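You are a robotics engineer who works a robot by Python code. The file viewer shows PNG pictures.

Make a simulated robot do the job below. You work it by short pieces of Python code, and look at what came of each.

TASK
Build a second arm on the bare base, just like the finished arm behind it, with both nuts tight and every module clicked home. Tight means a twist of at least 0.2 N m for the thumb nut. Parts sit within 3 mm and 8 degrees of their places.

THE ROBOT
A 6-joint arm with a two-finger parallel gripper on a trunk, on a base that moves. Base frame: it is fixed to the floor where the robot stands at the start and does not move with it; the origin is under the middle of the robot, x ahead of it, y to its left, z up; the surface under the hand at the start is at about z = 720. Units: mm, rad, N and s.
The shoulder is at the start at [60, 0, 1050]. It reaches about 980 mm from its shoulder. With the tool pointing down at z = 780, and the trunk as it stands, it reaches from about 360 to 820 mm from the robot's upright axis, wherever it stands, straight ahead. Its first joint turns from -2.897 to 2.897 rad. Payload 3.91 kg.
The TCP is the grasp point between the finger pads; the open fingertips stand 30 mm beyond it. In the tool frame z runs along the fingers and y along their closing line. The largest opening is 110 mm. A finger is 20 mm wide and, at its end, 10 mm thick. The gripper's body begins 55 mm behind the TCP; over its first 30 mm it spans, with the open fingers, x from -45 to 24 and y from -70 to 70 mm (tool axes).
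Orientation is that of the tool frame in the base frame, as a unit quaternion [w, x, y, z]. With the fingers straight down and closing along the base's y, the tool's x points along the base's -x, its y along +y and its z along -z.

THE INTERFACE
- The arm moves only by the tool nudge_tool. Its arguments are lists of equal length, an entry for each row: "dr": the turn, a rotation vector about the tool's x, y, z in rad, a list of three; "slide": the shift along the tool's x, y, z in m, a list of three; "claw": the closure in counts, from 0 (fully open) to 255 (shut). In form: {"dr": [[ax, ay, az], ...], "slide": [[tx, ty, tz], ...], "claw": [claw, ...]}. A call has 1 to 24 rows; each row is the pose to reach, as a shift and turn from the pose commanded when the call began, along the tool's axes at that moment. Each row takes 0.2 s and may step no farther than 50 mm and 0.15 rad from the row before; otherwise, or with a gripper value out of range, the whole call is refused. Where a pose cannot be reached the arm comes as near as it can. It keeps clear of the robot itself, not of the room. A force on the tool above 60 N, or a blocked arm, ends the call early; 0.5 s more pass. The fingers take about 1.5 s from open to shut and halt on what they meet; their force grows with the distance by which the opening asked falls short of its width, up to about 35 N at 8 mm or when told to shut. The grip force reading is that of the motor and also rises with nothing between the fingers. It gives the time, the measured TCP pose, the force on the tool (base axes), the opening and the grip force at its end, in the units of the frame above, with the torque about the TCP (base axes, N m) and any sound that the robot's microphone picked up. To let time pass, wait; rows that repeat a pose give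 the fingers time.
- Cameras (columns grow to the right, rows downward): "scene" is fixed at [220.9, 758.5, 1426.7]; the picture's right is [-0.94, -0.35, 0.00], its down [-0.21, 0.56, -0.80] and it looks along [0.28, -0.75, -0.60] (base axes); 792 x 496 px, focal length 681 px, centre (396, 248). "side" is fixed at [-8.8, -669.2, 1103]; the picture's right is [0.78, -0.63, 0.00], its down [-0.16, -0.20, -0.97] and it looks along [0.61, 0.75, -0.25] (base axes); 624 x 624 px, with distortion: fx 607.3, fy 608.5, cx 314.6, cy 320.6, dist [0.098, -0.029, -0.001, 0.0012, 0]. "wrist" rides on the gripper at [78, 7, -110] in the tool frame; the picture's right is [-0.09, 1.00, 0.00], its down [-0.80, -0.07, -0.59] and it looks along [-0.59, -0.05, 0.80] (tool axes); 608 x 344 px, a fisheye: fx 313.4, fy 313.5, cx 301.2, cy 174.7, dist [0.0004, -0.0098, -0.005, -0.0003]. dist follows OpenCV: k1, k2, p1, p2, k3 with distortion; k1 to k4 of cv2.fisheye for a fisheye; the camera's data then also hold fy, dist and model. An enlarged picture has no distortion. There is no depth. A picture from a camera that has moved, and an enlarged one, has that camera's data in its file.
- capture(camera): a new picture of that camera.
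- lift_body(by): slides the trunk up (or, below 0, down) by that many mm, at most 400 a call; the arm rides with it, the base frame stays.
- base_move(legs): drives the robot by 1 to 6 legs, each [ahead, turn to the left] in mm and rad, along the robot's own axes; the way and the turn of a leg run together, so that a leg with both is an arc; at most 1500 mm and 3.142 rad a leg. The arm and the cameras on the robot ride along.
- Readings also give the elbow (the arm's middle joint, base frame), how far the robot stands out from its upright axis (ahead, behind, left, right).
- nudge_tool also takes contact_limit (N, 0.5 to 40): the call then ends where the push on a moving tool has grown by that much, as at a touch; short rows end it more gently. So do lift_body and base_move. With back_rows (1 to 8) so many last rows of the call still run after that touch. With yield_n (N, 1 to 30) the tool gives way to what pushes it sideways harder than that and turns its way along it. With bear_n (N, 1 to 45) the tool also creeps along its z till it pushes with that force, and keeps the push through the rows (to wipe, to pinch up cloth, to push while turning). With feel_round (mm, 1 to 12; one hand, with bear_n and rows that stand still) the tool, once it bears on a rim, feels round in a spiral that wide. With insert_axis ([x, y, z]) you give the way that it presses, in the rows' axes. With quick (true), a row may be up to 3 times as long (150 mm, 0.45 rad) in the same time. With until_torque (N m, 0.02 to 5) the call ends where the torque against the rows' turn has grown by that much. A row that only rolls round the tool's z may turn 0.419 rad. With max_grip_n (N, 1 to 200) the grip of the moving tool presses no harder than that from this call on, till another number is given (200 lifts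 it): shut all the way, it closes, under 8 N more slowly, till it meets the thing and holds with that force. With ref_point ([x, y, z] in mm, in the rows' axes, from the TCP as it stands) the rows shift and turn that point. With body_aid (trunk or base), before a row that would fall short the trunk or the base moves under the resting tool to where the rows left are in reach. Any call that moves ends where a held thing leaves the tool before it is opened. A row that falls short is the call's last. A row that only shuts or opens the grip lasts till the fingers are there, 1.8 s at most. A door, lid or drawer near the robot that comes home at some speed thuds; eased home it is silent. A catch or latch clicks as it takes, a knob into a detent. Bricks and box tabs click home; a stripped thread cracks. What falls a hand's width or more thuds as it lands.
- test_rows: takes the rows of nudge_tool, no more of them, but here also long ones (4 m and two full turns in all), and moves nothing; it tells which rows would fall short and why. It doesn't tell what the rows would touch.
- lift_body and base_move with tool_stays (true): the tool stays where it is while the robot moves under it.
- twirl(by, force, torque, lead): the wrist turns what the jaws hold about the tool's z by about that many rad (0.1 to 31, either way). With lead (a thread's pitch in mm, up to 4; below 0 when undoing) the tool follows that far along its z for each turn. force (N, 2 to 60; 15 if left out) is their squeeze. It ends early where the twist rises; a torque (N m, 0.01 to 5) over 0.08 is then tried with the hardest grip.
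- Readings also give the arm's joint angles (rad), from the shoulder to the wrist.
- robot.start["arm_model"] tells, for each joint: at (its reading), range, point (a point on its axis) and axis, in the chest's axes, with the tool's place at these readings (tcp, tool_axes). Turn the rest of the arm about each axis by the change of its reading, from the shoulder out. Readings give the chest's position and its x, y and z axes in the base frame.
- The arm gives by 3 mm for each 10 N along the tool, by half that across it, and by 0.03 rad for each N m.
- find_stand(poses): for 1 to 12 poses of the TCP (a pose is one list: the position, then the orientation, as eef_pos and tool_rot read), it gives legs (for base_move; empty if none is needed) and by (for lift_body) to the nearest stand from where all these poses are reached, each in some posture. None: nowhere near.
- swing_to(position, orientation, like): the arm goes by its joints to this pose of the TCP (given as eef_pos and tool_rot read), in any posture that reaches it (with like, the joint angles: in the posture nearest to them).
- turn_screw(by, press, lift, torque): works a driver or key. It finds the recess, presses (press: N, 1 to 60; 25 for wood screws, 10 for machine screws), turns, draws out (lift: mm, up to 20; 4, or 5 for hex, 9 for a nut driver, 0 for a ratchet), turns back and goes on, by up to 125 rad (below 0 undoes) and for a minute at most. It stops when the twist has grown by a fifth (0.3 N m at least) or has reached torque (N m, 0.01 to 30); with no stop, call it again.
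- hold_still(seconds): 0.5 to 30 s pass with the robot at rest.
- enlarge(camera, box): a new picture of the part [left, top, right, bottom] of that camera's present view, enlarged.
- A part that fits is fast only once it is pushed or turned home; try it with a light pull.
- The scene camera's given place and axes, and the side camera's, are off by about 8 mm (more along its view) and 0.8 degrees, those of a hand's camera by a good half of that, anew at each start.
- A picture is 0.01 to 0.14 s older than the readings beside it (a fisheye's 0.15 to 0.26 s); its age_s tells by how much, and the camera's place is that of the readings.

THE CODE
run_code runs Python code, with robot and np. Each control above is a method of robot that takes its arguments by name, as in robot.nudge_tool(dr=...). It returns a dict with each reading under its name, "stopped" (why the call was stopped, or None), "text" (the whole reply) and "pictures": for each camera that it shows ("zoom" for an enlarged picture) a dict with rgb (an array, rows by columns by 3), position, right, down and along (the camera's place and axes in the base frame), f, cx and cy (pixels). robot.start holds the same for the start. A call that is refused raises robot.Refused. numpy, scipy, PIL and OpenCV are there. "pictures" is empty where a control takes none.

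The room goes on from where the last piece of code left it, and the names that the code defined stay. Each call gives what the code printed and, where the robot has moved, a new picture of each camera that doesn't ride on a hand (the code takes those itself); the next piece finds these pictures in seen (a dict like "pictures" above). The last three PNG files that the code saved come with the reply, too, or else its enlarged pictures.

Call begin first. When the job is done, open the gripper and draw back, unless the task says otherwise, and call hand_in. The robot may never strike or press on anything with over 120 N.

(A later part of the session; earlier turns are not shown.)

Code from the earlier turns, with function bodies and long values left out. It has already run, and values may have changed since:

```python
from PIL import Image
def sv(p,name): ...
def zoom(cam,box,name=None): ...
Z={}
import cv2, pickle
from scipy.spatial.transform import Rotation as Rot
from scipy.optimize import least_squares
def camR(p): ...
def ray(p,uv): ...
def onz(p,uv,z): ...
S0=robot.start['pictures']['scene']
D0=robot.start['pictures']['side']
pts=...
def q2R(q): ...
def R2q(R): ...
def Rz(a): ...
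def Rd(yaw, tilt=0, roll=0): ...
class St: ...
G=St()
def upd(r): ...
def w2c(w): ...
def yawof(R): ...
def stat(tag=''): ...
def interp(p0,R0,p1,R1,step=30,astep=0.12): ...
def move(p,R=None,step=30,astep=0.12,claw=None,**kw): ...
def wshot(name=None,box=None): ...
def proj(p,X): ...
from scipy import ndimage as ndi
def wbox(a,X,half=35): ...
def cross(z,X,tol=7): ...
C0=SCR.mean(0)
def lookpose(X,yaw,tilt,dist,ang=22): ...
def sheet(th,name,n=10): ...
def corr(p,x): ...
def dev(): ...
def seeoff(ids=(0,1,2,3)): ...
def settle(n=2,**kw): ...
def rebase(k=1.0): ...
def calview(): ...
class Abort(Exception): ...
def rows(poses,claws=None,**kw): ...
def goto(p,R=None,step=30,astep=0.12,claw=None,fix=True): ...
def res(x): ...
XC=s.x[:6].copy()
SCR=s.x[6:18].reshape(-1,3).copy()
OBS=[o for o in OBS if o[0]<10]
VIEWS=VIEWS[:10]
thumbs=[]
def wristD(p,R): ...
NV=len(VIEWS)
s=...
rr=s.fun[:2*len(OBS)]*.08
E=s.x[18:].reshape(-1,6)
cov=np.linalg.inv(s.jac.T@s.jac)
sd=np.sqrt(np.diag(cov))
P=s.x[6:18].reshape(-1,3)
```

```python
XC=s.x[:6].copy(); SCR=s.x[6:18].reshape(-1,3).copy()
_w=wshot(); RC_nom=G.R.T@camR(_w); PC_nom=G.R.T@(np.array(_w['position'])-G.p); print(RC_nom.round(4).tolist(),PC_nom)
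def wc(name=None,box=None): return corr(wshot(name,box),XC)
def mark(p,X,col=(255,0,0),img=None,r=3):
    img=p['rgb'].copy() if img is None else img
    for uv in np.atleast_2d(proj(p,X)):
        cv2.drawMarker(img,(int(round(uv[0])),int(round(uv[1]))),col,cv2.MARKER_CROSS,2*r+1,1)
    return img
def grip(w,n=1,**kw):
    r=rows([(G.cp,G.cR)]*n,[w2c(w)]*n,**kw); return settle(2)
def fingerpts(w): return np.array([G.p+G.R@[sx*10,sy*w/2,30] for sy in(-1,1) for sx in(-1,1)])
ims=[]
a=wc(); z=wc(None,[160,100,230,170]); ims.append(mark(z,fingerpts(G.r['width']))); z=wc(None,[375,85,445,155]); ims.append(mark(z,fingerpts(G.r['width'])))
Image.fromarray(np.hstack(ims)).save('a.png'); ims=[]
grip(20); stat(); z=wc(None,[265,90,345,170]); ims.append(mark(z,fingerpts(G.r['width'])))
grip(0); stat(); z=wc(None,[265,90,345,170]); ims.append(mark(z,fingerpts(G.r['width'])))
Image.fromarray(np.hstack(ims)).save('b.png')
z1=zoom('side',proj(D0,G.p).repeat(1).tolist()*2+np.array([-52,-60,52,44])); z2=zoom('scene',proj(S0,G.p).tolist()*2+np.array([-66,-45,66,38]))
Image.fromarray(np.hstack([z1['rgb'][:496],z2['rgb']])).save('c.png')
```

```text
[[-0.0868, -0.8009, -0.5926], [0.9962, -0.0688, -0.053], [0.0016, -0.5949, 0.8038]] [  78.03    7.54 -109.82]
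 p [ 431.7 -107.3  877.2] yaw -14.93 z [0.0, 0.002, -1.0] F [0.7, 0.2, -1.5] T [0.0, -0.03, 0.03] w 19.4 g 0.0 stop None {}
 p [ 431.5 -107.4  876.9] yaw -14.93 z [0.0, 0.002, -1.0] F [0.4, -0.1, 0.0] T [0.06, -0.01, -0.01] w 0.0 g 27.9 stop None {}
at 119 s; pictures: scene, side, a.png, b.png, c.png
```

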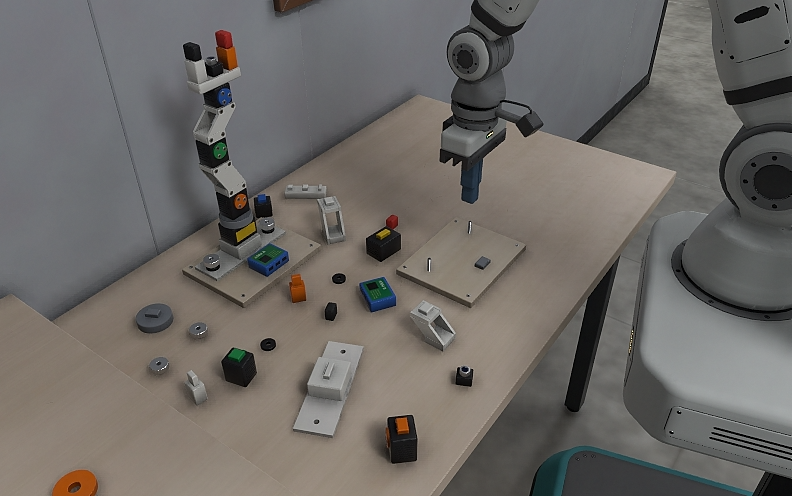

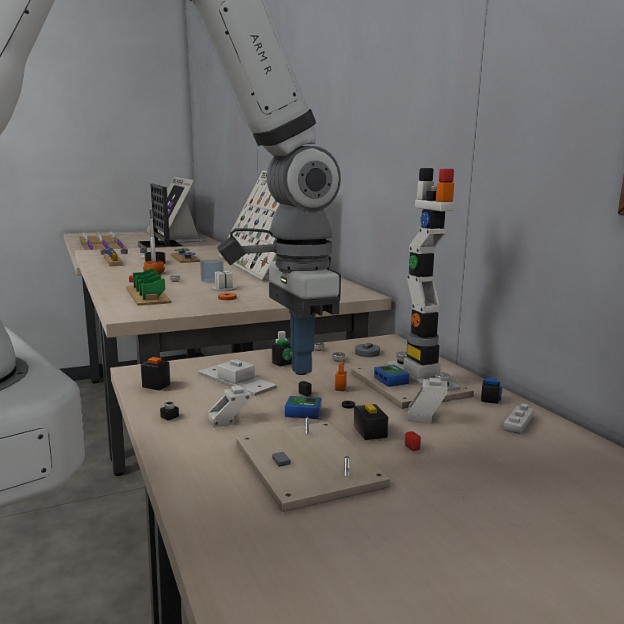

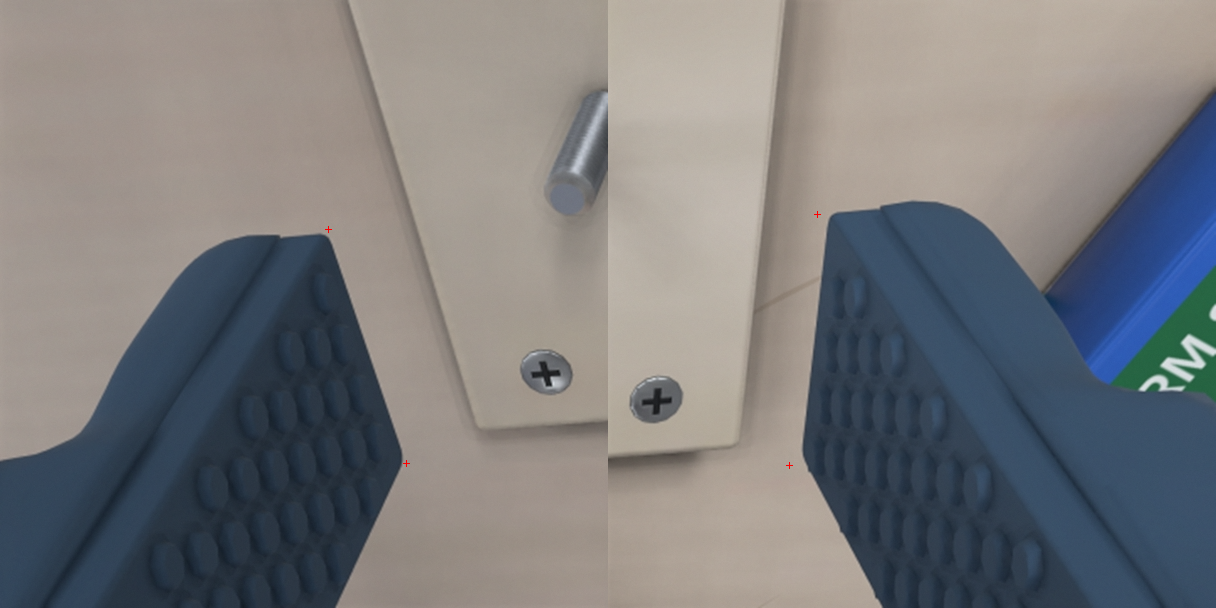

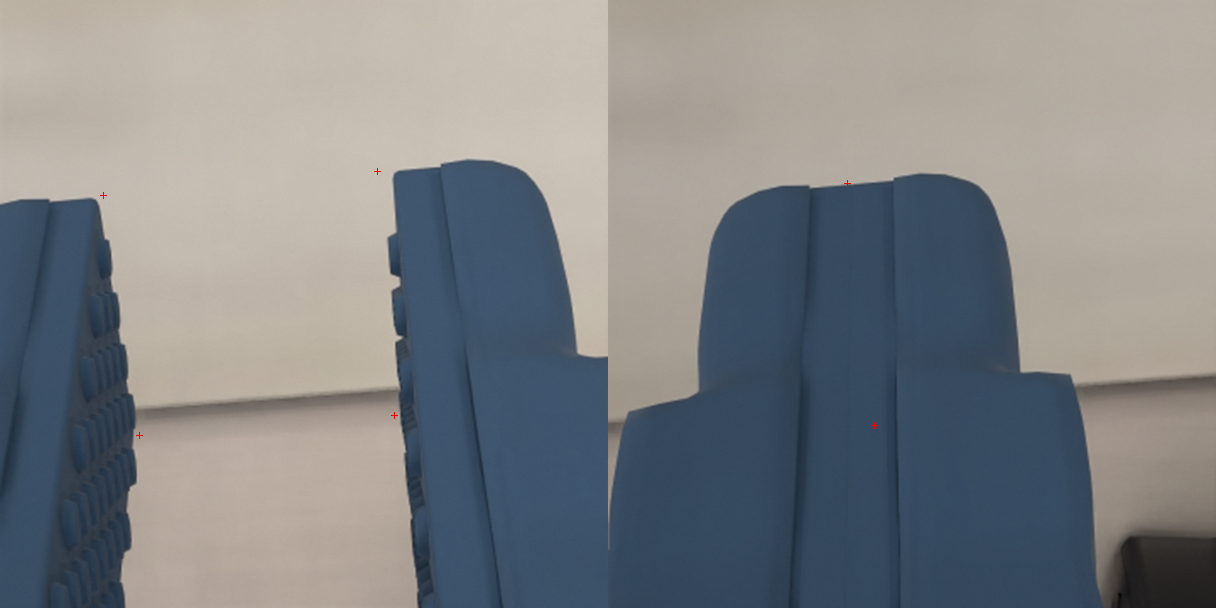

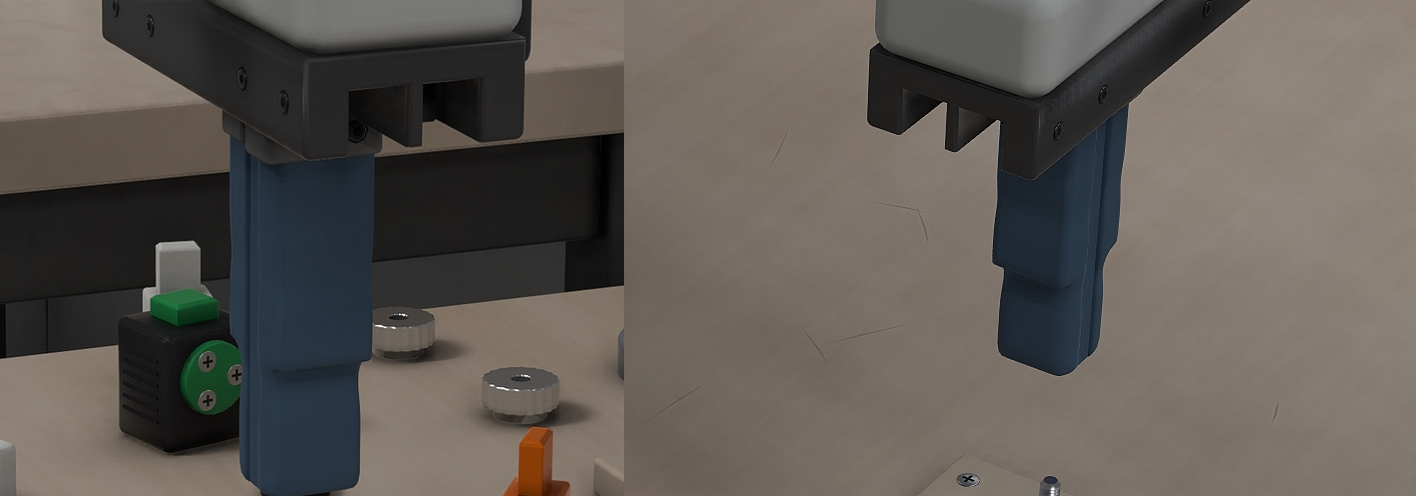

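```python
grip(110)
a=wc(); d=ray(a,[(317,309)])[0]; 
# LED on the body face x=+24 of the tool
o=G.R.T@(a['position']-G.p); dd=G.R.T@d; LED=o+dd*(24-o[0])/dd[0]; print(LED)
def fbox(cam,X,w=None):
    P=S0 if cam=='scene' else D0
    u,v=proj(P,X); W,H=(792,496) if cam=='scene' else (624,624)
    w=w or (132 if cam=='scene' else 104); h=w*H/W
    u0=np.clip(u-w/2,0,W-w); v0=np.clip(v-h/2,0,H-h); return [u0,v0,u0+w,v0+h]
X=G.p+G.R@LED
z1=zoom('side',fbox('side',X)); z2=zoom('scene',fbox('scene',X))
Image.fromarray(np.hstack([mark(z1,X)[:496],mark(z2,X)])).save('a.png'); print(z1['f'],z2['f'])
```

```text
[ 24.     6.66 -86.87]
3648.5 4088.2
at 122 s; pictures: scene, side, a.png
```

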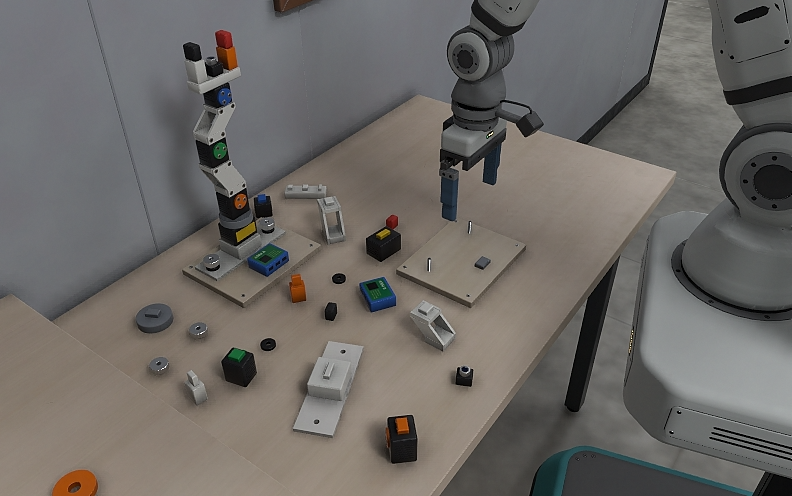

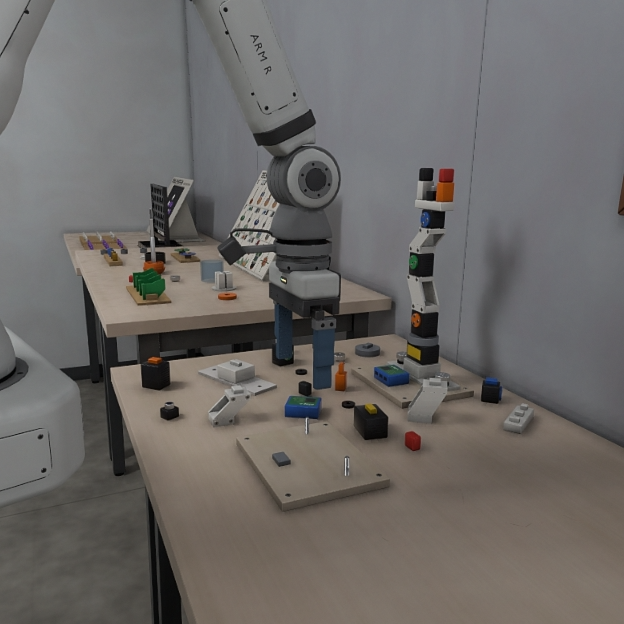

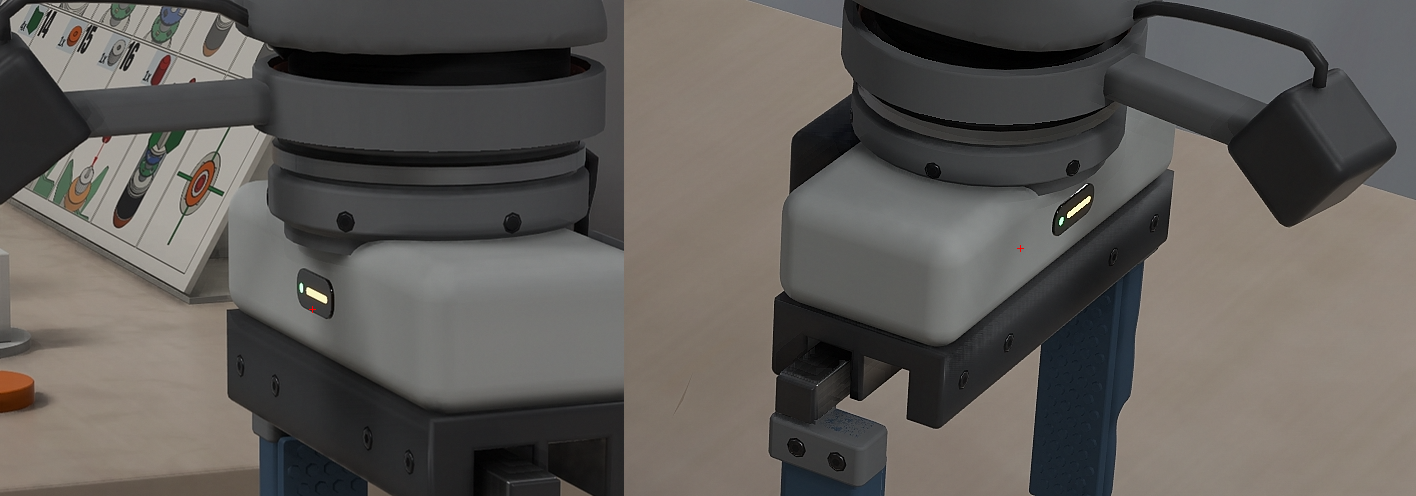

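```python
def findled(z,X):
    im=z['rgb'].astype(int); m=(im[...,1]>150)&(im[...,1]-im[...,0]>25)&(im[...,2]>110)&(im[...,1]>=im[...,2])
    L,n=ndi.label(m); uv=proj(z,X); best=None
    for i in range(1,n+1):
        ys,xs=np.nonzero(L==i)
        if 12<len(xs)<400:
            c=np.array([xs.mean(),ys.mean()]); d=np.linalg.norm(c-uv)
            if d<110 and(best is None or d<best[0]): best=(d,c)
    return None if best is None else best[1]
FO=[]; thumbs=[]
def ledview():
    X=G.p+G.R@LED; got=[]
    for cam,P in(('scene',S0),('side',D0)):
        u,v=proj(P,X)
        if not(10<u<P['rgb'].shape[1]-10 and 10<v<P['rgb'].shape[0]-10): continue
        z=zoom(cam,fbox(cam,X)); c=findled(z,X)
        if c is None: continue
        t=cv2.getRectSubPix(z['rgb'],(60,60),tuple(map(float,c))).copy(); t[29:31,29:31]=(255,0,0); thumbs.append(t)
        FO.append((cam,{k:v for k,v in z.items() if k!='rgb'},c,G.p.copy(),G.R.copy())); got.append(cam)
    return got
for p,yaw in[([431,-107,877],-15),([470,-250,860],0),([600,-250,860],-15),([620,-100,870],20),([600,60,860],-40),([600,220,860],0),([450,220,860],-15),([450,60,860],-50),([470,100,1000],0),([600,150,1000],-20),([600,-100,1000],15),([470,-130,1000],-45),([470,-130,1100],15),([470,-130,960],30),([470,-130,830],-15),([470,-130,830],15),([470,-130,900],-60),([470,-130,900],-15)]:
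    goto(p,Rd(yaw)); print(p,ledview(),end='; ')
sheet(thumbs,'a.png',12)
SO=[]
for cam in('scene','side'):
    for i,X in enumerate(SCR):
        z=zoom(cam,fbox(cam,X)); SO.append((cam,i,z))
def resf(x):
    out=[]
    for cam,o,c,p,R in FO:
        q=corr(o,x[:6] if cam=='scene' else x[6:12]); X=p+R@x[12:15]; d=(X-q['position'])@q['along']; out+=list((proj(q,X)-c)*d/o['f']/0.5)
    for cam,i,o,c in SO2:
        q=corr(o,x[:6] if cam=='scene' else x[6:12]); X=SCR[i]; d=(X-q['position'])@q['along']; out+=list((proj(q,X)-c)*d/o['f']/0.25)
    return np.r_[out,x[:3]/.015,x[3:6]/10,x[6:9]/.015,x[9:12]/10]
SO2=[]
sf=least_squares(resf,np.r_[np.zeros(12),LED],x_scale=np.r_[[.003]*3,[2]*3,[.003]*3,[2]*3,[1]*3]); print(); print(sf.x[:6].round(4).tolist(),sf.x[6:12].round(4).tolist(),sf.x[12:],sf.fun[:-12].std()*.5)
th=[]
for cam,i,z in SO:
    q=corr(z,sf.x[:6] if cam=='scene' else sf.x[6:12]); uv=proj(q,SCR[i]); t=cv2.getRectSubPix(z['rgb'],(50,50),tuple(map(float,uv))); t=cv2.resize(t,None,fx=5,fy=5,interpolation=cv2.INTER_CUBIC); cv2.drawMarker(t,(125,125),(255,0,0),cv2.MARKER_CROSS,9,1); th.append(t)
sheet(th,'b.png',4)
```

```text
[431, -107, 877] ['scene', 'side']; [470, -250, 860] ['side']; [600, -250, 860] ['scene', 'side']; [620, -100, 870] ['side']; [600, 60, 860] ['scene']; [600, 220, 860] ['scene', 'side']; [450, 220, 860] ['scene', 'side']; [450, 60, 860] ['scene']; [470, 100, 1000] ['scene', 'side']; [600, 150, 1000] ['scene']; [600, -100, 1000] ['scene', 'side']; [470, -130, 1000] ['scene']; [470, -130, 1100] ['side']; [470, -130, 960] ['side']; [470, -130, 830] ['scene', 'side']; [470, -130, 830] ['side']; [470, -130, 900] ['scene']; [470, -130, 900] ['scene', 'side']; 
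[-0.0042, -0.0087, 0.0038, 1.545, -5.9295, 13.761] [-0.0065, 0.0033, -0.0119, -0.516, -6.4533, -11.0817] [ 24.79   6.79 -93.26] 0.4997031951256335
at 169 s; pictures: scene, side, a.png, b.png
```

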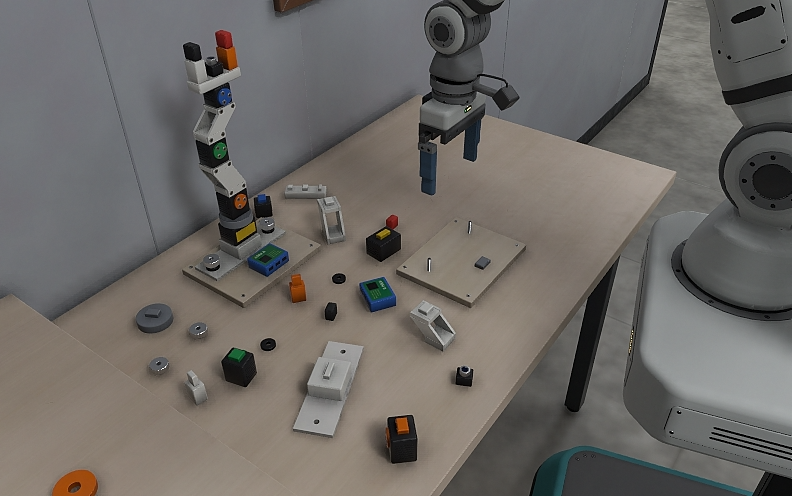

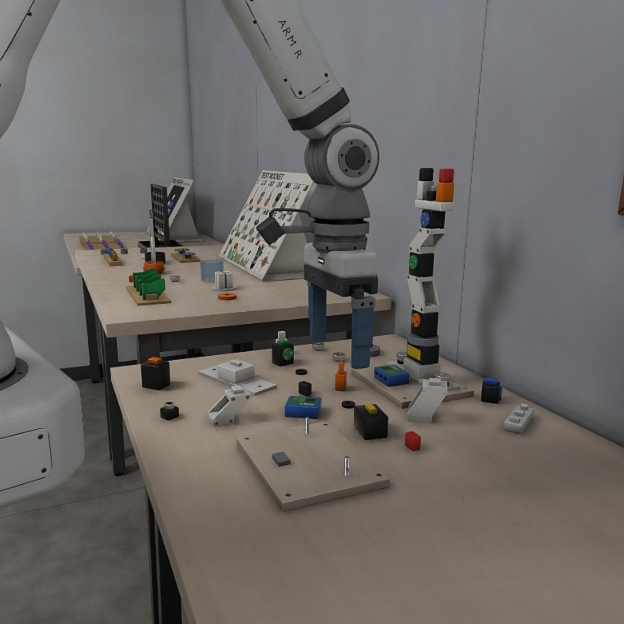

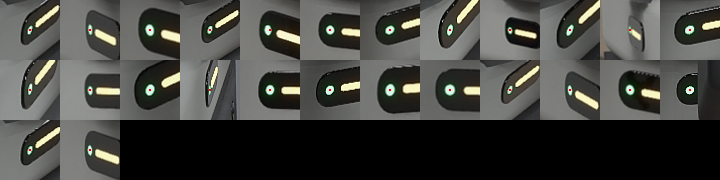

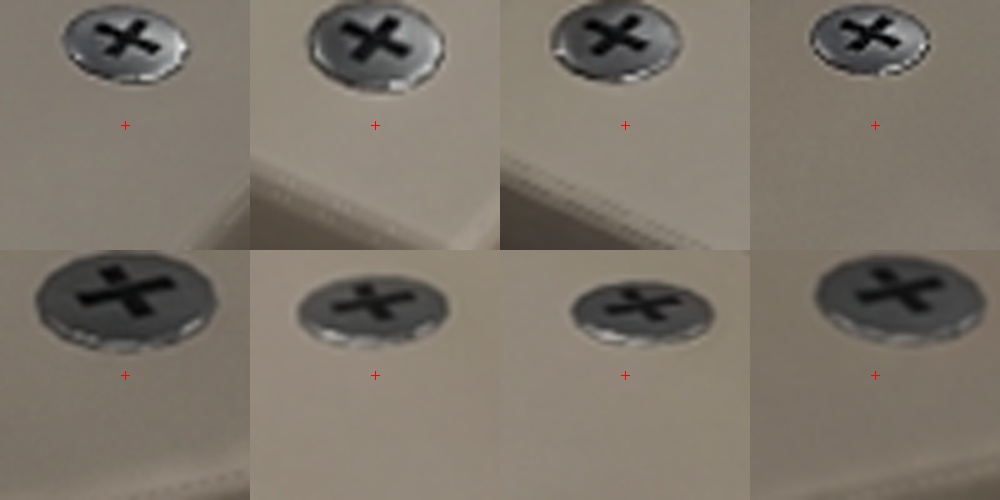

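```python
clk=[(127,40),(375,42),(616,37),(870,36),(126,294),(373,303),(644,303),(901,293)]
for k,((cam,i,z),c) in enumerate(zip(SO,clk)):
    q=corr(z,sf.x[:6] if cam=='scene' else sf.x[6:12]); uv=proj(q,SCR[i])
    c=uv+(np.array(c)-[250*(k%4)+124.5,250*(k//4)+124.5])/5
    SO2.append((cam,i,{k:v for k,v in z.items() if k!='rgb'},c))
sf=least_squares(resf,sf.x,x_scale=np.r_[[.003]*3,[2]*3,[.003]*3,[2]*3,[1]*3]); print(sf.x[:6].round(4).tolist(),sf.x[6:12].round(4).tolist(),sf.x[12:],sf.fun[:-12].std()*.5)
print(sf.fun[2*len(FO):-12].reshape(-1,2)*.25)
XS={'scene':sf.x[:6].copy(),'side':sf.x[6:12].copy()}
S1=corr(S0,XS['scene']); D1=corr(D0,XS['side'])
def fz(cam,X,w=None,name=None):
    P=S1 if cam=='scene' else D1
    u,v=proj(P,X); W,H=(792,496) if cam=='scene' else (624,624)
    w=w or (132 if cam=='scene' else 104); h=w*H/W
    u0=np.clip(u-w/2,0,W-w); v0=np.clip(v-h/2,0,H-h); return corr(zoom(cam,[u0,v0,u0+w,v0+h],name),XS[cam])
def tri(obs):
    A=np.zeros((3,3)); b=np.zeros(3); L=[]
    for p,uv in obs:
        d=ray(p,uv)[0]; M=np.eye(3)-np.outer(d,d); A+=M; b+=M@p['position']; L.append((M,p['position']))
    X=np.linalg.solve(A,b); return X,max(np.linalg.norm(M@(X-o)) for M,o in L)
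for k in Z: Z[k]=corr(Z[k],XS['scene' if k[0]=='s' else 'side'])
# board frame of the bare base: a = away from robot, b = left
eb=(SCR[1]-SCR[0]+SCR[2]-SCR[3]); ea=(SCR[3]-SCR[0]+SCR[2]-SCR[1]); print(np.degrees(np.arctan2(-eb[0],eb[1])),np.degrees(np.arctan2(ea[1],ea[0])))
T={'stud1':[('s7',(235,240)),('d5',(256,260))],'stud2':[('s7',(419,73)),('d5',(380,381))],
'mscr1':[('s3',(131,332)),],'mscr2':[('s3',(331,440)),('d3',(67,283))],'mscr3':[('s3',(591,249)),('d3',(267,415))],
'o_a':[('s3',(315,74)),('d3',(310,50))],'o_b':[('s3',(337,75)),('d3',(325,72))],'o_c':[('s3',(320,100)),('d3',(308,81))],
'L1b_l':[('s3',(287,50)),('d2',(249,366))],'L1b_r':[('s3',(335,21)),('d2',(299,386))],'L1t_l':[('s2',(349,403)),('d2',(220,190))],'L1t_r':[('s2',(420,363)),('d2',(269,207))],
'g_a':[('s2',(359,280)),('d2',(238,78))],'g_b':[('s2',(394,285)),('d2',(258,106))],'g_c':[('s2',(367,322)),('d2',(236,123))],
'L2b_l':[('s2',(324,238)),('d1',(198,527))],'L2b_r':[('s2',(386,207)),('d1',(241,538))],'L2t_l':[('s2',(376,88)),('d1',(255,418))],'L2t_r':[('s2',(437,57)),('d1',(300,427))],
'b_a':[('s1',(413,415)),('d1',(272,331))],'b_b':[('s1',(450,424)),('d1',(293,359))],'b_c':[('s1',(421,463)),('d1',(269,379))],'lens':[('s1',(344,214)),('d1',(338,158))],
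'mn1':[('s3',(210,299)),('d3',(262,216))],'mn2':[('s3',(422,159)),('d3',(436,309))]}
TP={}
for k,v in T.items():
    if len(v)>1: X,e=tri([(Z[n],uv) for n,uv in v]); TP[k]=X; print(k,X,round(e,2))
    else: TP[k]=onz(Z[v[0][0]],v[0][1],732.1); print(k,TP[k])
```

```text
[-0.0064, -0.0078, 0.003, 0.7402, -3.6432, 15.6575] [-0.0057, 0.002, -0.0118, 0.0643, -1.5608, -7.39] [ 25.01   7.26 -88.44] 0.5143753501818572
[[-0.11  0.09]
 [-0.1  -0.16]
 [ 0.21  0.07]
 [ 0.13  0.26]
 [ 0.17 -0.12]
 [ 0.22 -0.18]
 [-0.25 -0.03]
 [-0.21  0.06]]
-15.294997744130004 -15.317512158742637
stud1 [477.72 -59.7  755.42] 0.27
stud2 [ 444.94 -179.08  755.58] 0.29
mscr1 [839.97  65.83 732.1 ]
mscr2 [725.23  96.   731.14] 0.27
mscr3 [683.76 -53.87 731.53] 0.05
o_a [766.82   8.04 842.6 ] 0.17
o_b [763.98  -2.53 836.38] 0.02
o_c [766.62   8.06 830.1 ] 0.09
L1b_l [772.16  16.28 858.16] 0.05
L1b_r [765.16  -8.94 858.31] 0.0
L1t_l [777.47  35.74 906.37] 0.0
L1t_r [770.37  10.37 906.37] 0.17
g_a [773.04  27.03 940.97] 0.19
g_b [769.97  16.29 934.54] 0.05
g_c [773.08  26.94 927.92] 0.15
L2b_l [776.8   33.63 956.53] 0.15
L2b_r [770.98  12.27 956.36] 0.02
L2t_l [769.96   8.73 990.31] 0.03
L2t_r [764.13 -12.63 990.46] 0.19
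b_a [ 766.82    1.62 1014.98] 0.11
b_b [ 763.9    -8.92 1008.45] 0.13
b_c [ 766.85    1.67 1002.02] 0.22
lens [ 781.8    -5.39 1061.6 ] 0.46
mn1 [800.87  58.94 755.06] 0.27
mn2 [768.14 -60.11 755.38] 0.1
at 169 s; pictures: none, as the robot has not moved
```

```python
BY=-15.3; EA=Rz(BY)[:,0]; EB=Rz(BY)[:,1]; EZ=np.array([0,0,1.])
O=(TP['stud1']+TP['stud2'])/2; O[2]=0; M=(TP['mn1']+TP['mn2'])/2; M[2]=0; print(O,M)
def loc(X,O=O): d=np.array(X)-O; return np.array([d@EA,d@EB,d[2]])
def W(a,b,z,O=O): return O+a*EA+b*EB+z*EZ
def rect(p,C,eu,ev,ur,vr,sc=8,grid=5,gain=1.0,lines=False):
    # image x -> eu (range ur), image y (downward) -> -ev (range vr)
    us=np.arange(ur[0],ur[1],1/sc); vs=np.arange(vr[1],vr[0],-1/sc)
    U,V=np.meshgrid(us,vs); X=np.array(C)+U[...,None]*eu+V[...,None]*ev
    uv=proj(p,X.reshape(-1,3)).reshape(*U.shape,2).astype(np.float32)
    im=cv2.remap(p['rgb'],uv[...,0],uv[...,1],cv2.INTER_CUBIC)
    if gain!=1: im=(255*(im/255.)**(1/gain)).astype(np.uint8)
    if grid:
        for u in np.arange(np.ceil(ur[0]/grid)*grid,ur[1],grid):
            for v in np.arange(np.ceil(vr[0]/grid)*grid,vr[1],grid):
                x=int(round((u-ur[0])*sc)); y=int(round((vr[1]-v)*sc))
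                if u==0 and v==0: cv2.drawMarker(im,(x,y),(255,0,0),cv2.MARKER_CROSS,9,1)
                else: im[max(y,0):y+1,max(x-1,0):x+2]=(0,255,255); im[max(y-1,0):y+2,max(x,0):x+1]=(0,255,255)
            if u%10==0: cv2.putText(im,'%d'%u,(int((u-ur[0])*sc)-8,10),0,0.35,(255,255,0),1)
        for v in np.arange(np.ceil(vr[0]/10)*10,vr[1],10): cv2.putText(im,'%d'%v,(0,int((vr[1]-v)*sc)+4),0,0.35,(255,255,0),1)
    return im
def hcat(ims):
    H=max(i.shape[0] for i in ims); return np.hstack([np.pad(i,((0,H-i.shape[0]),(0,4),(0,0))) for i in ims])
def vcat(ims):
    Wd=max(i.shape[1] for i in ims); return np.vstack([np.pad(i,((0,4),(0,Wd-i.shape[1]),(0,0))) for i in ims])
def show(im,name='a.png'): Image.fromarray(im).save(name)
# the plane through the model's axis, facing the side camera
ims=[]
for z0,z1 in((720,860),(850,990),(970,1110)):
    zc=fz('side',W(0,0,(z0+z1)/2,M),104)
    ims.append(rect(zc,W(-16,0,0,M),-EB,EZ,(-50,50),(z0,z1),sc=5,gain=1.3))
show(hcat(ims),'a.png'); ims=[]
for z0,z1 in((720,860),(850,990),(970,1110)):
    zc=fz('scene',W(0,0,(z0+z1)/2,M),160)
    ims.append(rect(zc,W(-16,0,0,M),-EB,EZ,(-50,50),(z0,z1),sc=5,gain=1.3))
show(hcat(ims),'b.png')
```

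```text
[ 461.33 -119.39    0.  ] [784.51  -0.59   0.  ]
at 169 s; pictures: a.png, b.png
```

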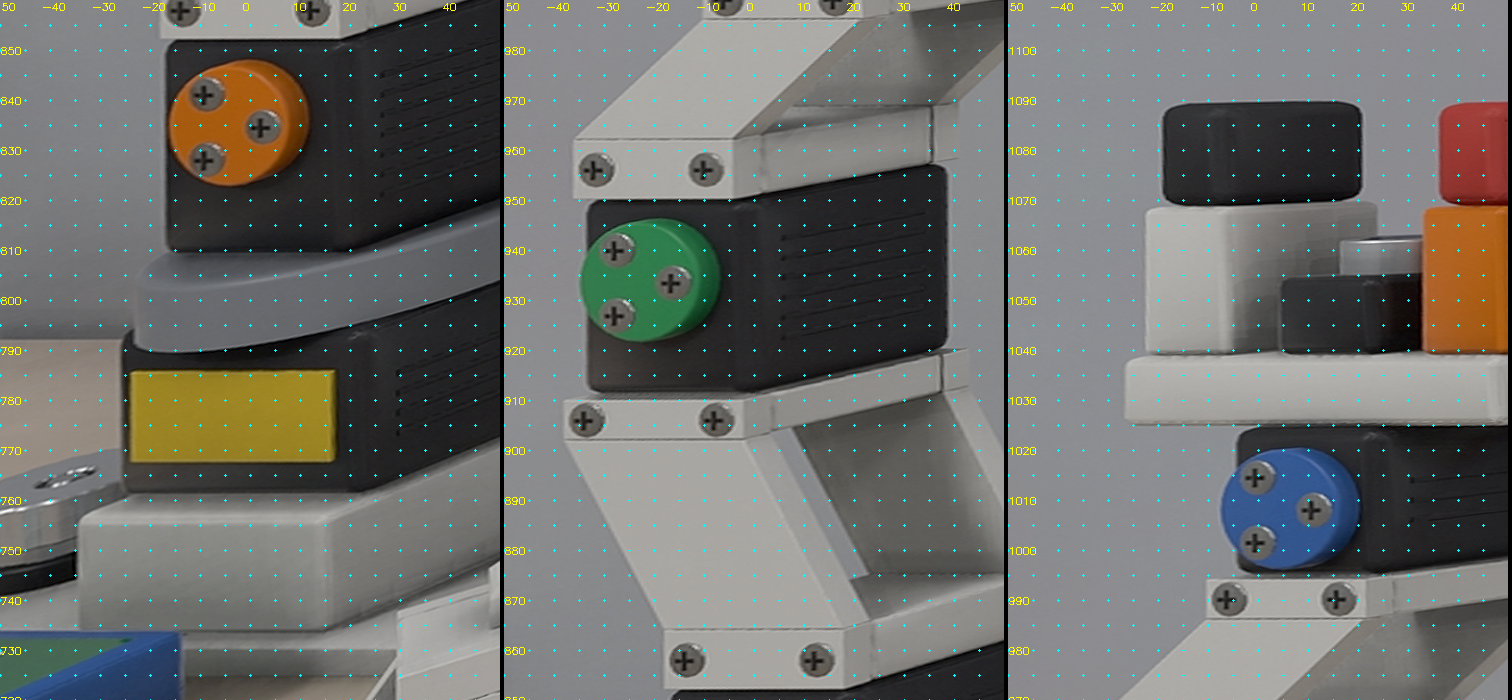

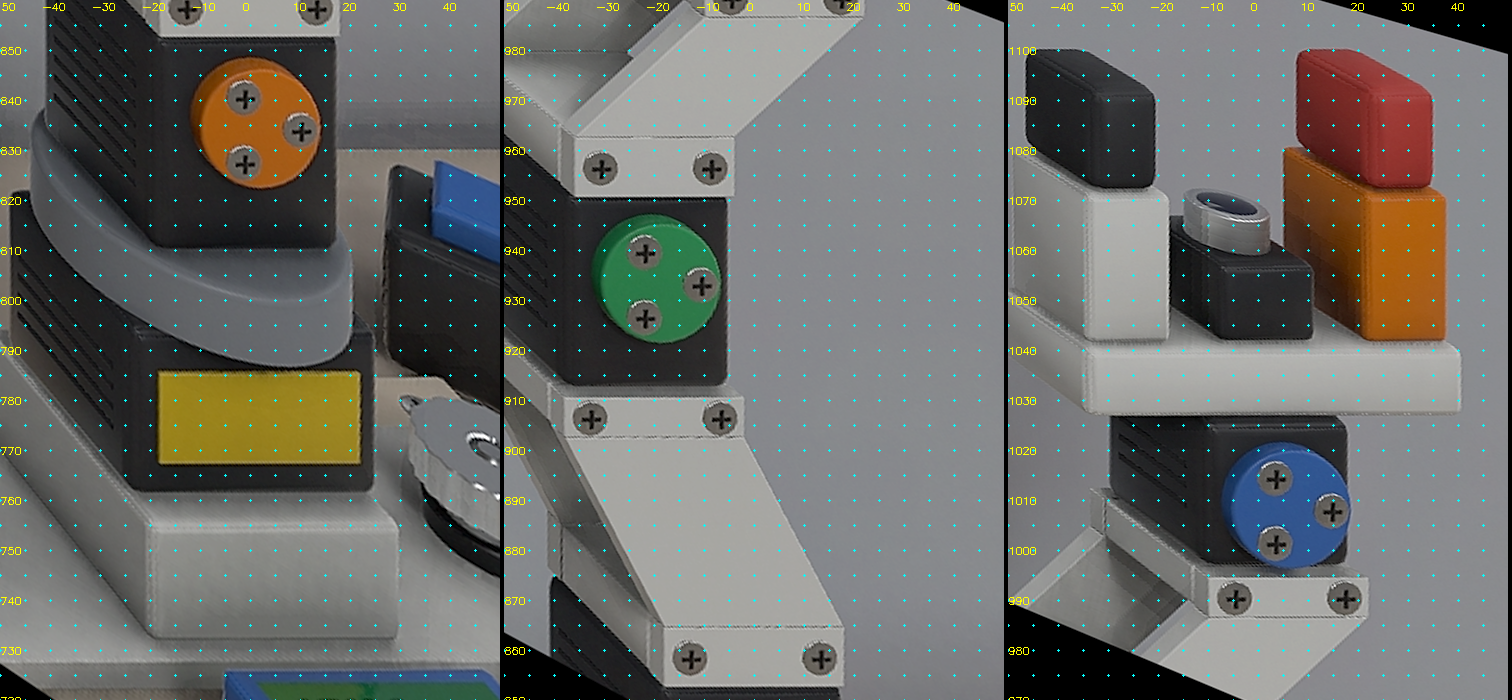

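```python
PX={k:onz(S1,(u,v),720+h) for k,(u,v,h) in pts.items()}
for k,v in PX.items(): print(k,v.round(0),end='; ')
def wz(X,size,name=None):
    # enlarged wrist picture that covers `size` mm round X
    a=_fish(); d=np.linalg.norm(np.array(X)-a['position']); half=int(np.clip(size/2/d*313,26,165))
    u,v=proj(a,X); u0=int(np.clip(round(u-half),0,608-2*half)); v0=int(np.clip(round(v-half),0,344-2*half))
    return wc(name,[u0,v0,u0+2*half,v0+2*half])
def _fish():
    R=G.R@RC_nom; a={k:v for k,v in _w.items() if k!='rgb'}; a['position']=G.p+G.R@np.array([78,7.3,-110]); a['right'],a['down'],a['along']=R.T
    return corr(a,XC)
SV={}
def survey(k,size,yaws,tilt=0,dist=235,ang=20):
    out=[]
    for yaw in yaws:
        p,R=lookpose(PX[k],yaw,tilt,dist,ang)
        assert p[2]>830 and np.linalg.norm((p-M)[:2])>140,(p,)
        goto(p,R); z=wz(PX[k],size); SV.setdefault(k,[]).append(z); out.append(z['rgb'])
    return out
o=survey('foot',170,[30,-60])+survey('orange',70,[35,-55])
show(vcat([hcat(o[:2]),hcat(o[2:])]))
o=survey('green',70,[20,-70])+survey('ctrl',85,[0,-90])
show(vcat([hcat(o[:2]),hcat(o[2:])]),'b.png')
o=survey('slink',90,[-20,70])+survey('yellow',80,[-10,-100])
show(vcat([hcat(o[:2]),hcat(o[2:])]),'c.png')
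```

```text
disc [824. 184. 730.]; nut1 [750. 182. 728.]; nut2 [760. 260. 728.]; wfinger [683. 283. 735.]; green [648. 234. 740.]; wash1 [643. 167. 723.]; wash2 [609.  -1. 723.]; ofinger [650.  62. 735.]; btip [585.  80. 730.]; ctrl [533.  20. 730.]; foot [526. 211. 730.]; orange [403. 267. 740.]; cam [364. 134. 730.]; slink [431.  68. 740.]; llink [ 670. -106.  750.]; yellow [569. -92. 737.]; rtip [ 583. -168.  730.]; palm [ 770. -206.  726.]; blue [ 817. -125.  735.]; stud1 [478. -62. 730.]; stud2 [ 443. -178.  730.]; peg [ 403. -103.  734.]; b1 [526. -44. 730.]; b2 [ 480. -216.  730.]; b3 [ 347. -180.  730.]; b4 [392. -12. 730.]; m1 [849.  74. 730.]; m2 [714. 109. 730.]; m3 [672. -67. 730.]; mn1 [801.  62. 750.]; mn2 [767. -58. 750.];
at 215 s; pictures: scene, side, a.png, b.png, c.png
```

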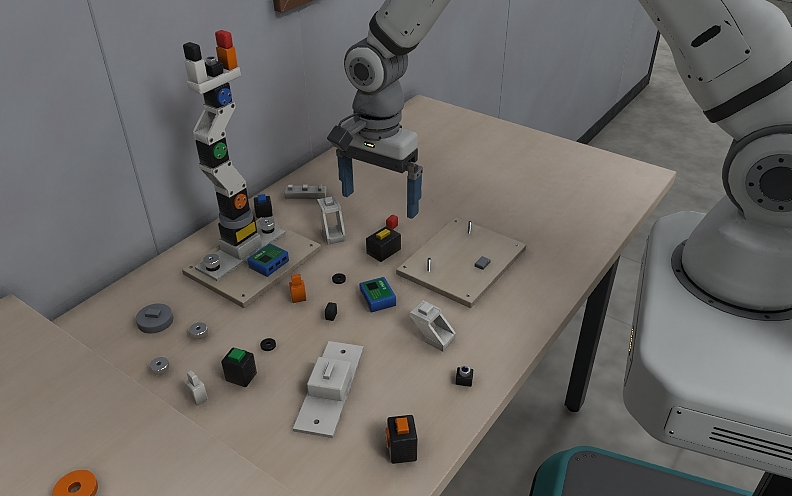

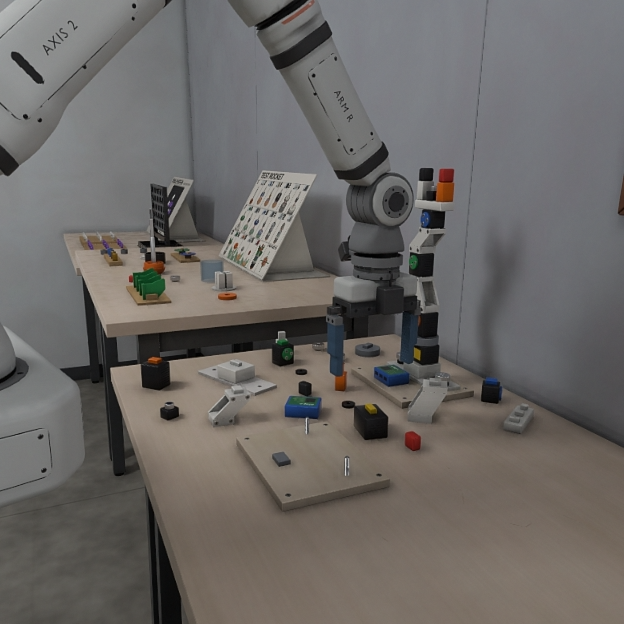

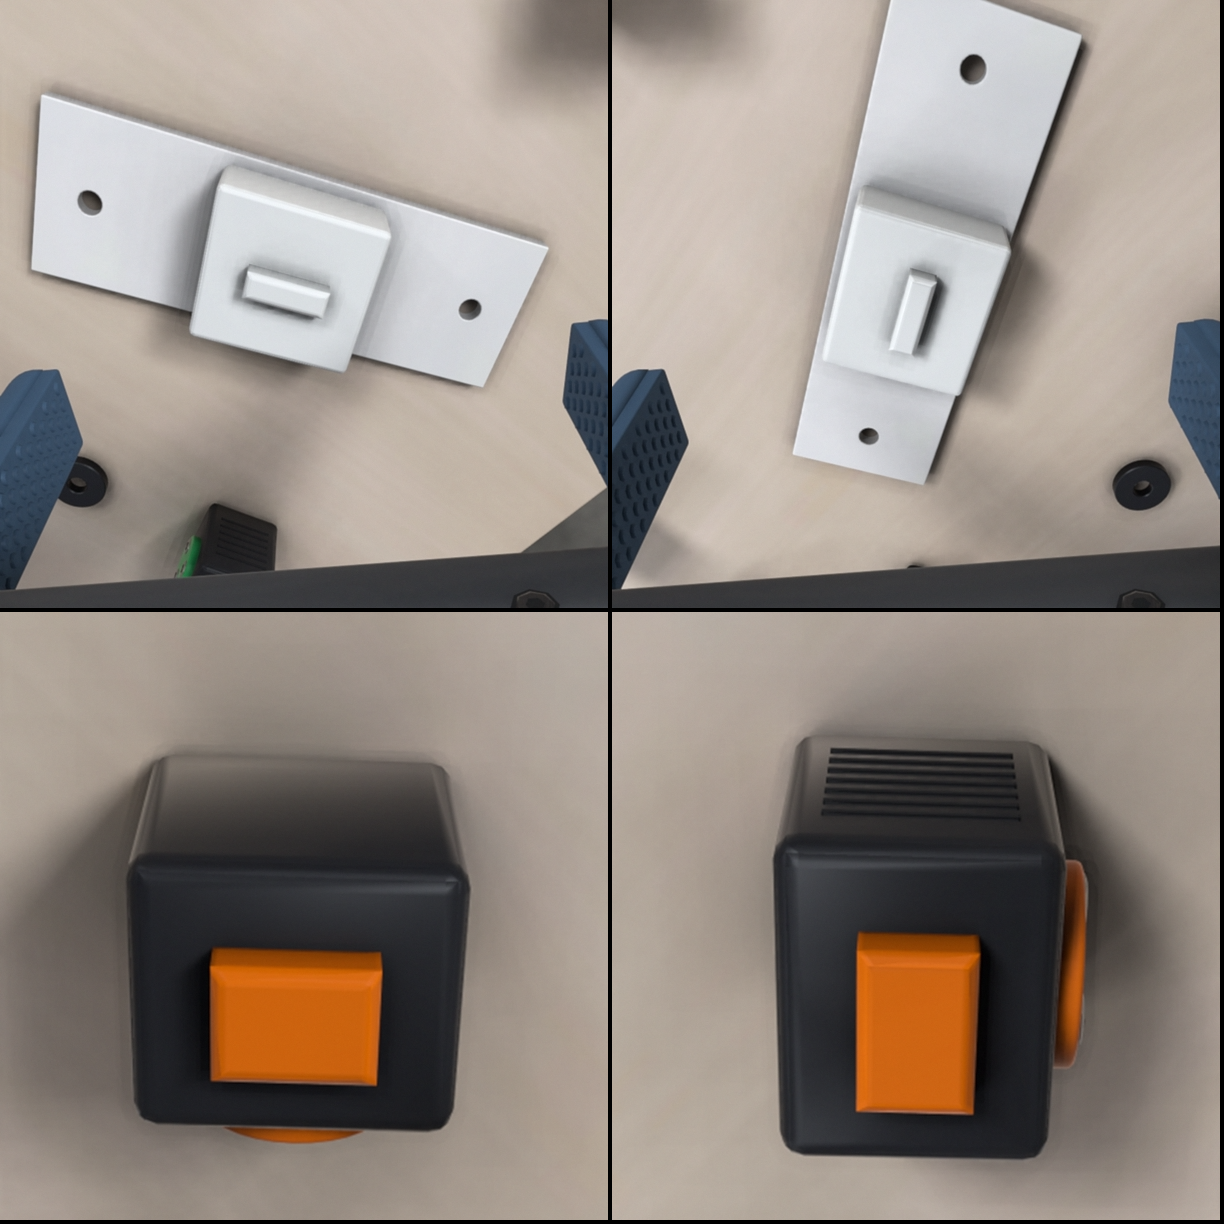

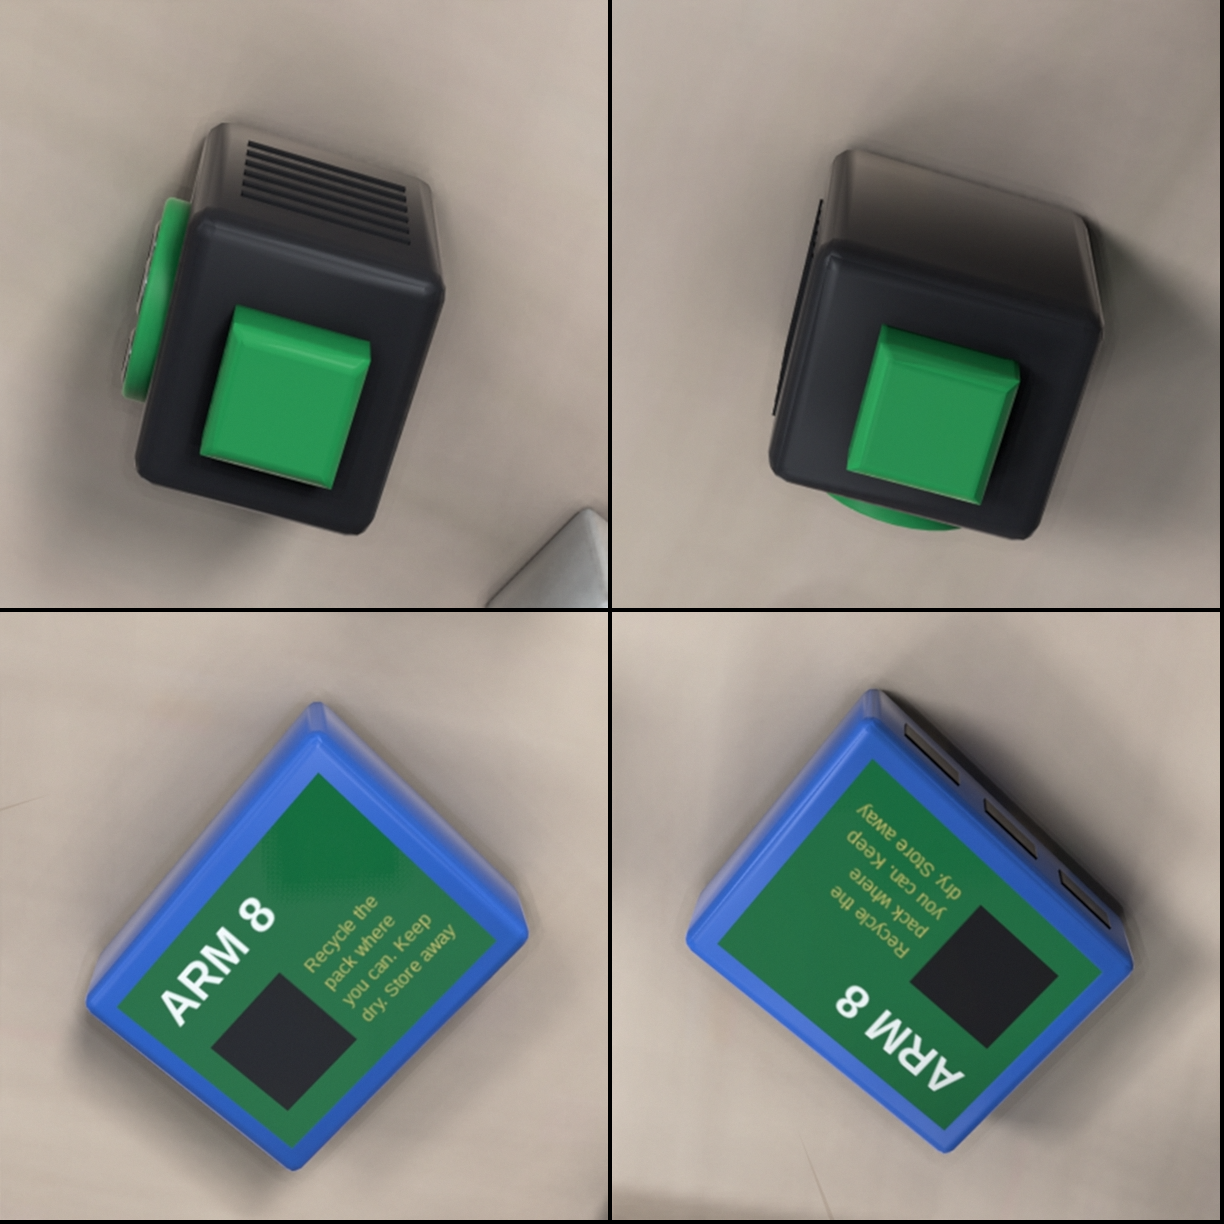

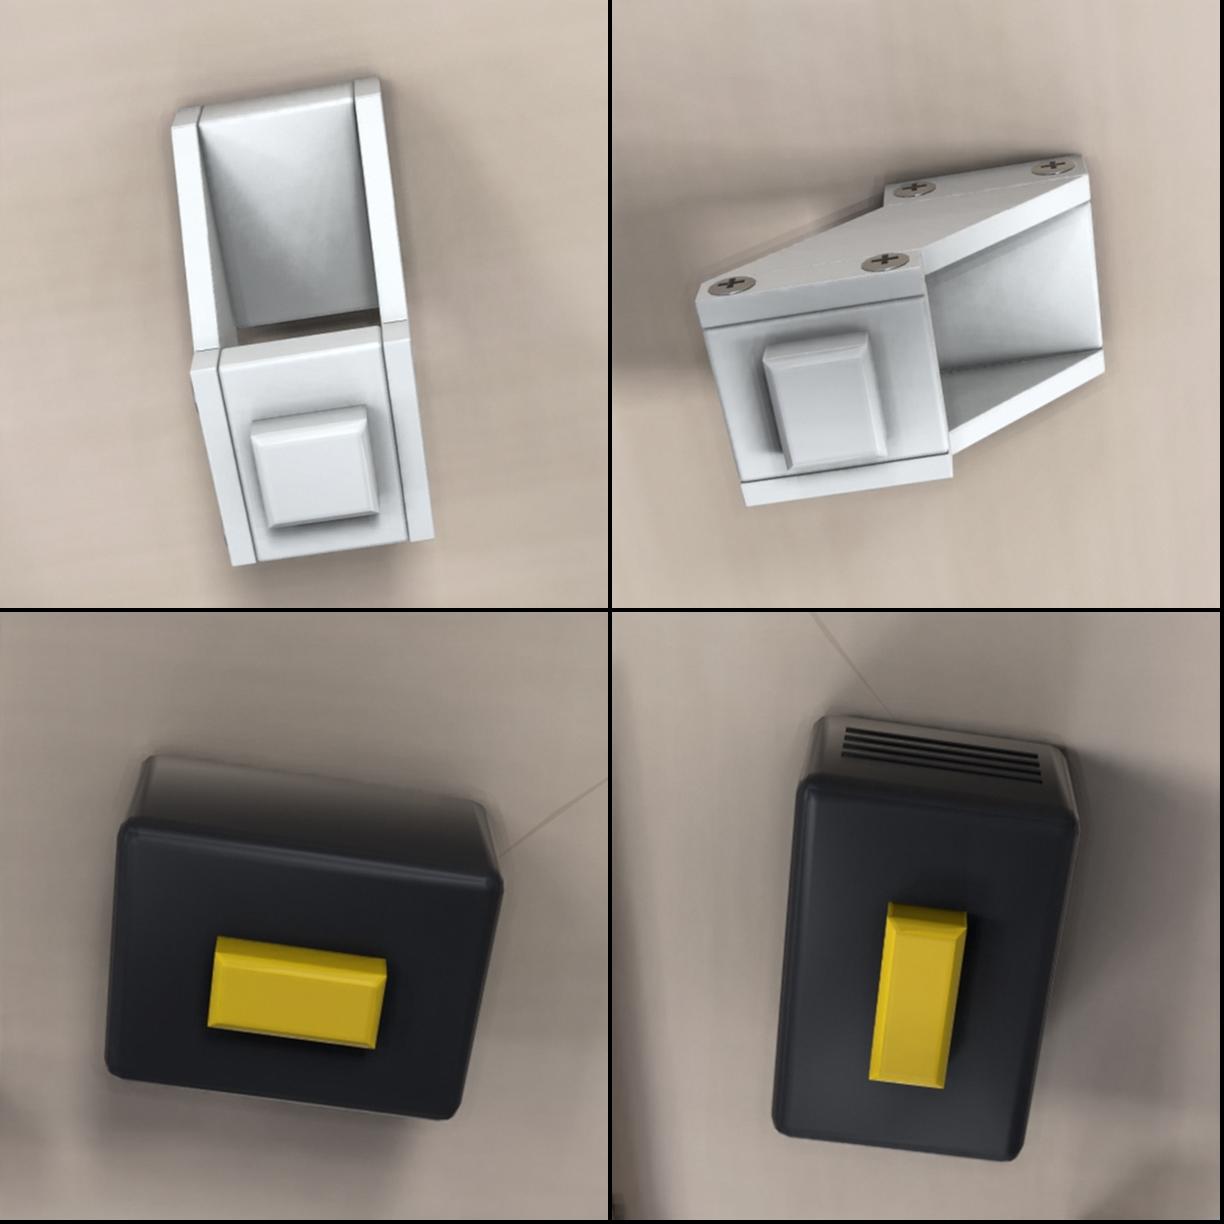

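```python
def chk(p,R):
    # clearance of hand and camera from the model tower, seen from above
    P=[p+R@np.array(v) for v in[(24,70,-55),(24,-70,-55),(-45,70,-55),(-45,-70,-55),(0,70,30),(0,-70,30),(115,25,-130),(115,-25,-130),(0,60,-205),(0,-60,-205),(-55,0,-205),(-45,0,-55),(0,70,-55),(0,-70,-55)]]
    d=[]
    for X in P:
        l=loc(X,M); d.append(np.hypot(max(abs(l[0])-25,0),max(abs(l[1]+2)-45,0)))
    return min(d)
def survey(k,size,yaws,tilt=0,dist=235,ang=20):
    out=[]
    for yaw in yaws:
        p,R=lookpose(PX[k],yaw,tilt,dist,ang)
        cl=min(chk(*q) for q in interp(G.cp,G.cR,p,R,10,0.05))
        assert p[2]>828 and cl>25,(p,cl)
        goto(p,R); z=wz(PX[k],size); SV.setdefault(k,[]).append(z); out.append(z['rgb'])
    return out
def half(o,n=3): return vcat([hcat([cv2.resize(i,None,fx=.75,fy=.75,interpolation=cv2.INTER_AREA) for i in o[j:j+n]]) for j in range(0,len(o),n)])
o=survey('rtip',45,[-100,-10])+survey('peg',50,[-15],tilt=10,dist=240)+survey('cam',50,[20],tilt=12,dist=245)+survey('btip',45,[10,-80])
show(half(o),'a.png')
o=survey('ofinger',60,[10,55],ang=27,dist=245)+survey('wash2',45,[0])+survey('wash1',45,[10])+survey('wfinger',60,[20,-60],dist=245)
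show(half(o),'b.png')
o=survey('nut2',50,[20],tilt=5,ang=24,dist=250)+survey('nut1',50,[15],tilt=5,ang=28,dist=260)+survey('disc',70,[15],tilt=15,ang=30,dist=290)
show(hcat(o),'c.png')
```

```text
Traceback (most recent call last):
  File "code21", line 15, in survey
    goto(p,R); z=wz(PX[k],size); SV.setdefault(k,[]).append(z); out.append(z['rgb'])
    ~~~~^^^^^
  File "code13", line 18, in goto
    r=move(p,R,step,astep,claw)
  File "code7", line 35, in move
    r=rows(c,None if claw is None else [claw]*len(c),**kw)
  File "code13", line 14, in rows
    rebase(); raise Abort('short %.1f %.3f\n'%(e,ea)+r['text'])
              ^^^^^^^^^^^^^^^^^^^^^^^^^^^^^^^^^^^^^^^^^^^^^^^^^
Abort: short 27.5 0.058
clock: 261.4
eef_pos: [770.2, 178.8, 872.3]
tool_rot: [-0.101, -0.13, 0.986, -0.013]
force: [0.1, 0.3, 0.0]
wrist_torque: [0.02, 0.02, 0.03]
width: 109.9
grip_force: 0.0
joint angles: [-0.248, 1.401, 0.0, 0.288, -0.003, 1.655, -0.01]
elbow: [446.7, 101.0, 1081.4]
out of reach, approached as far as the arm can: row 3 (row 3: the arm is stretched; short by 28.0 mm and 0.052 rad)
joints allow a turn about the tool's z of: [2.967, -2.967]
trunk travel left (down, up): [-475.0, 135.0]
robot x, y, heading: [4.1, 0.4, 0.005]
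stands out: [863.0, 260.0, 263.0, 263.0]
chest position: [0.4, -0.5, 1049.9]
chest axes: [[1.0, 0.0, -0.0005], [0.0, 1.0, -0.0001], [0.0005, 0.0001, 1.0]]
at 261 s; pictures: scene, side, a.png, b.png
```

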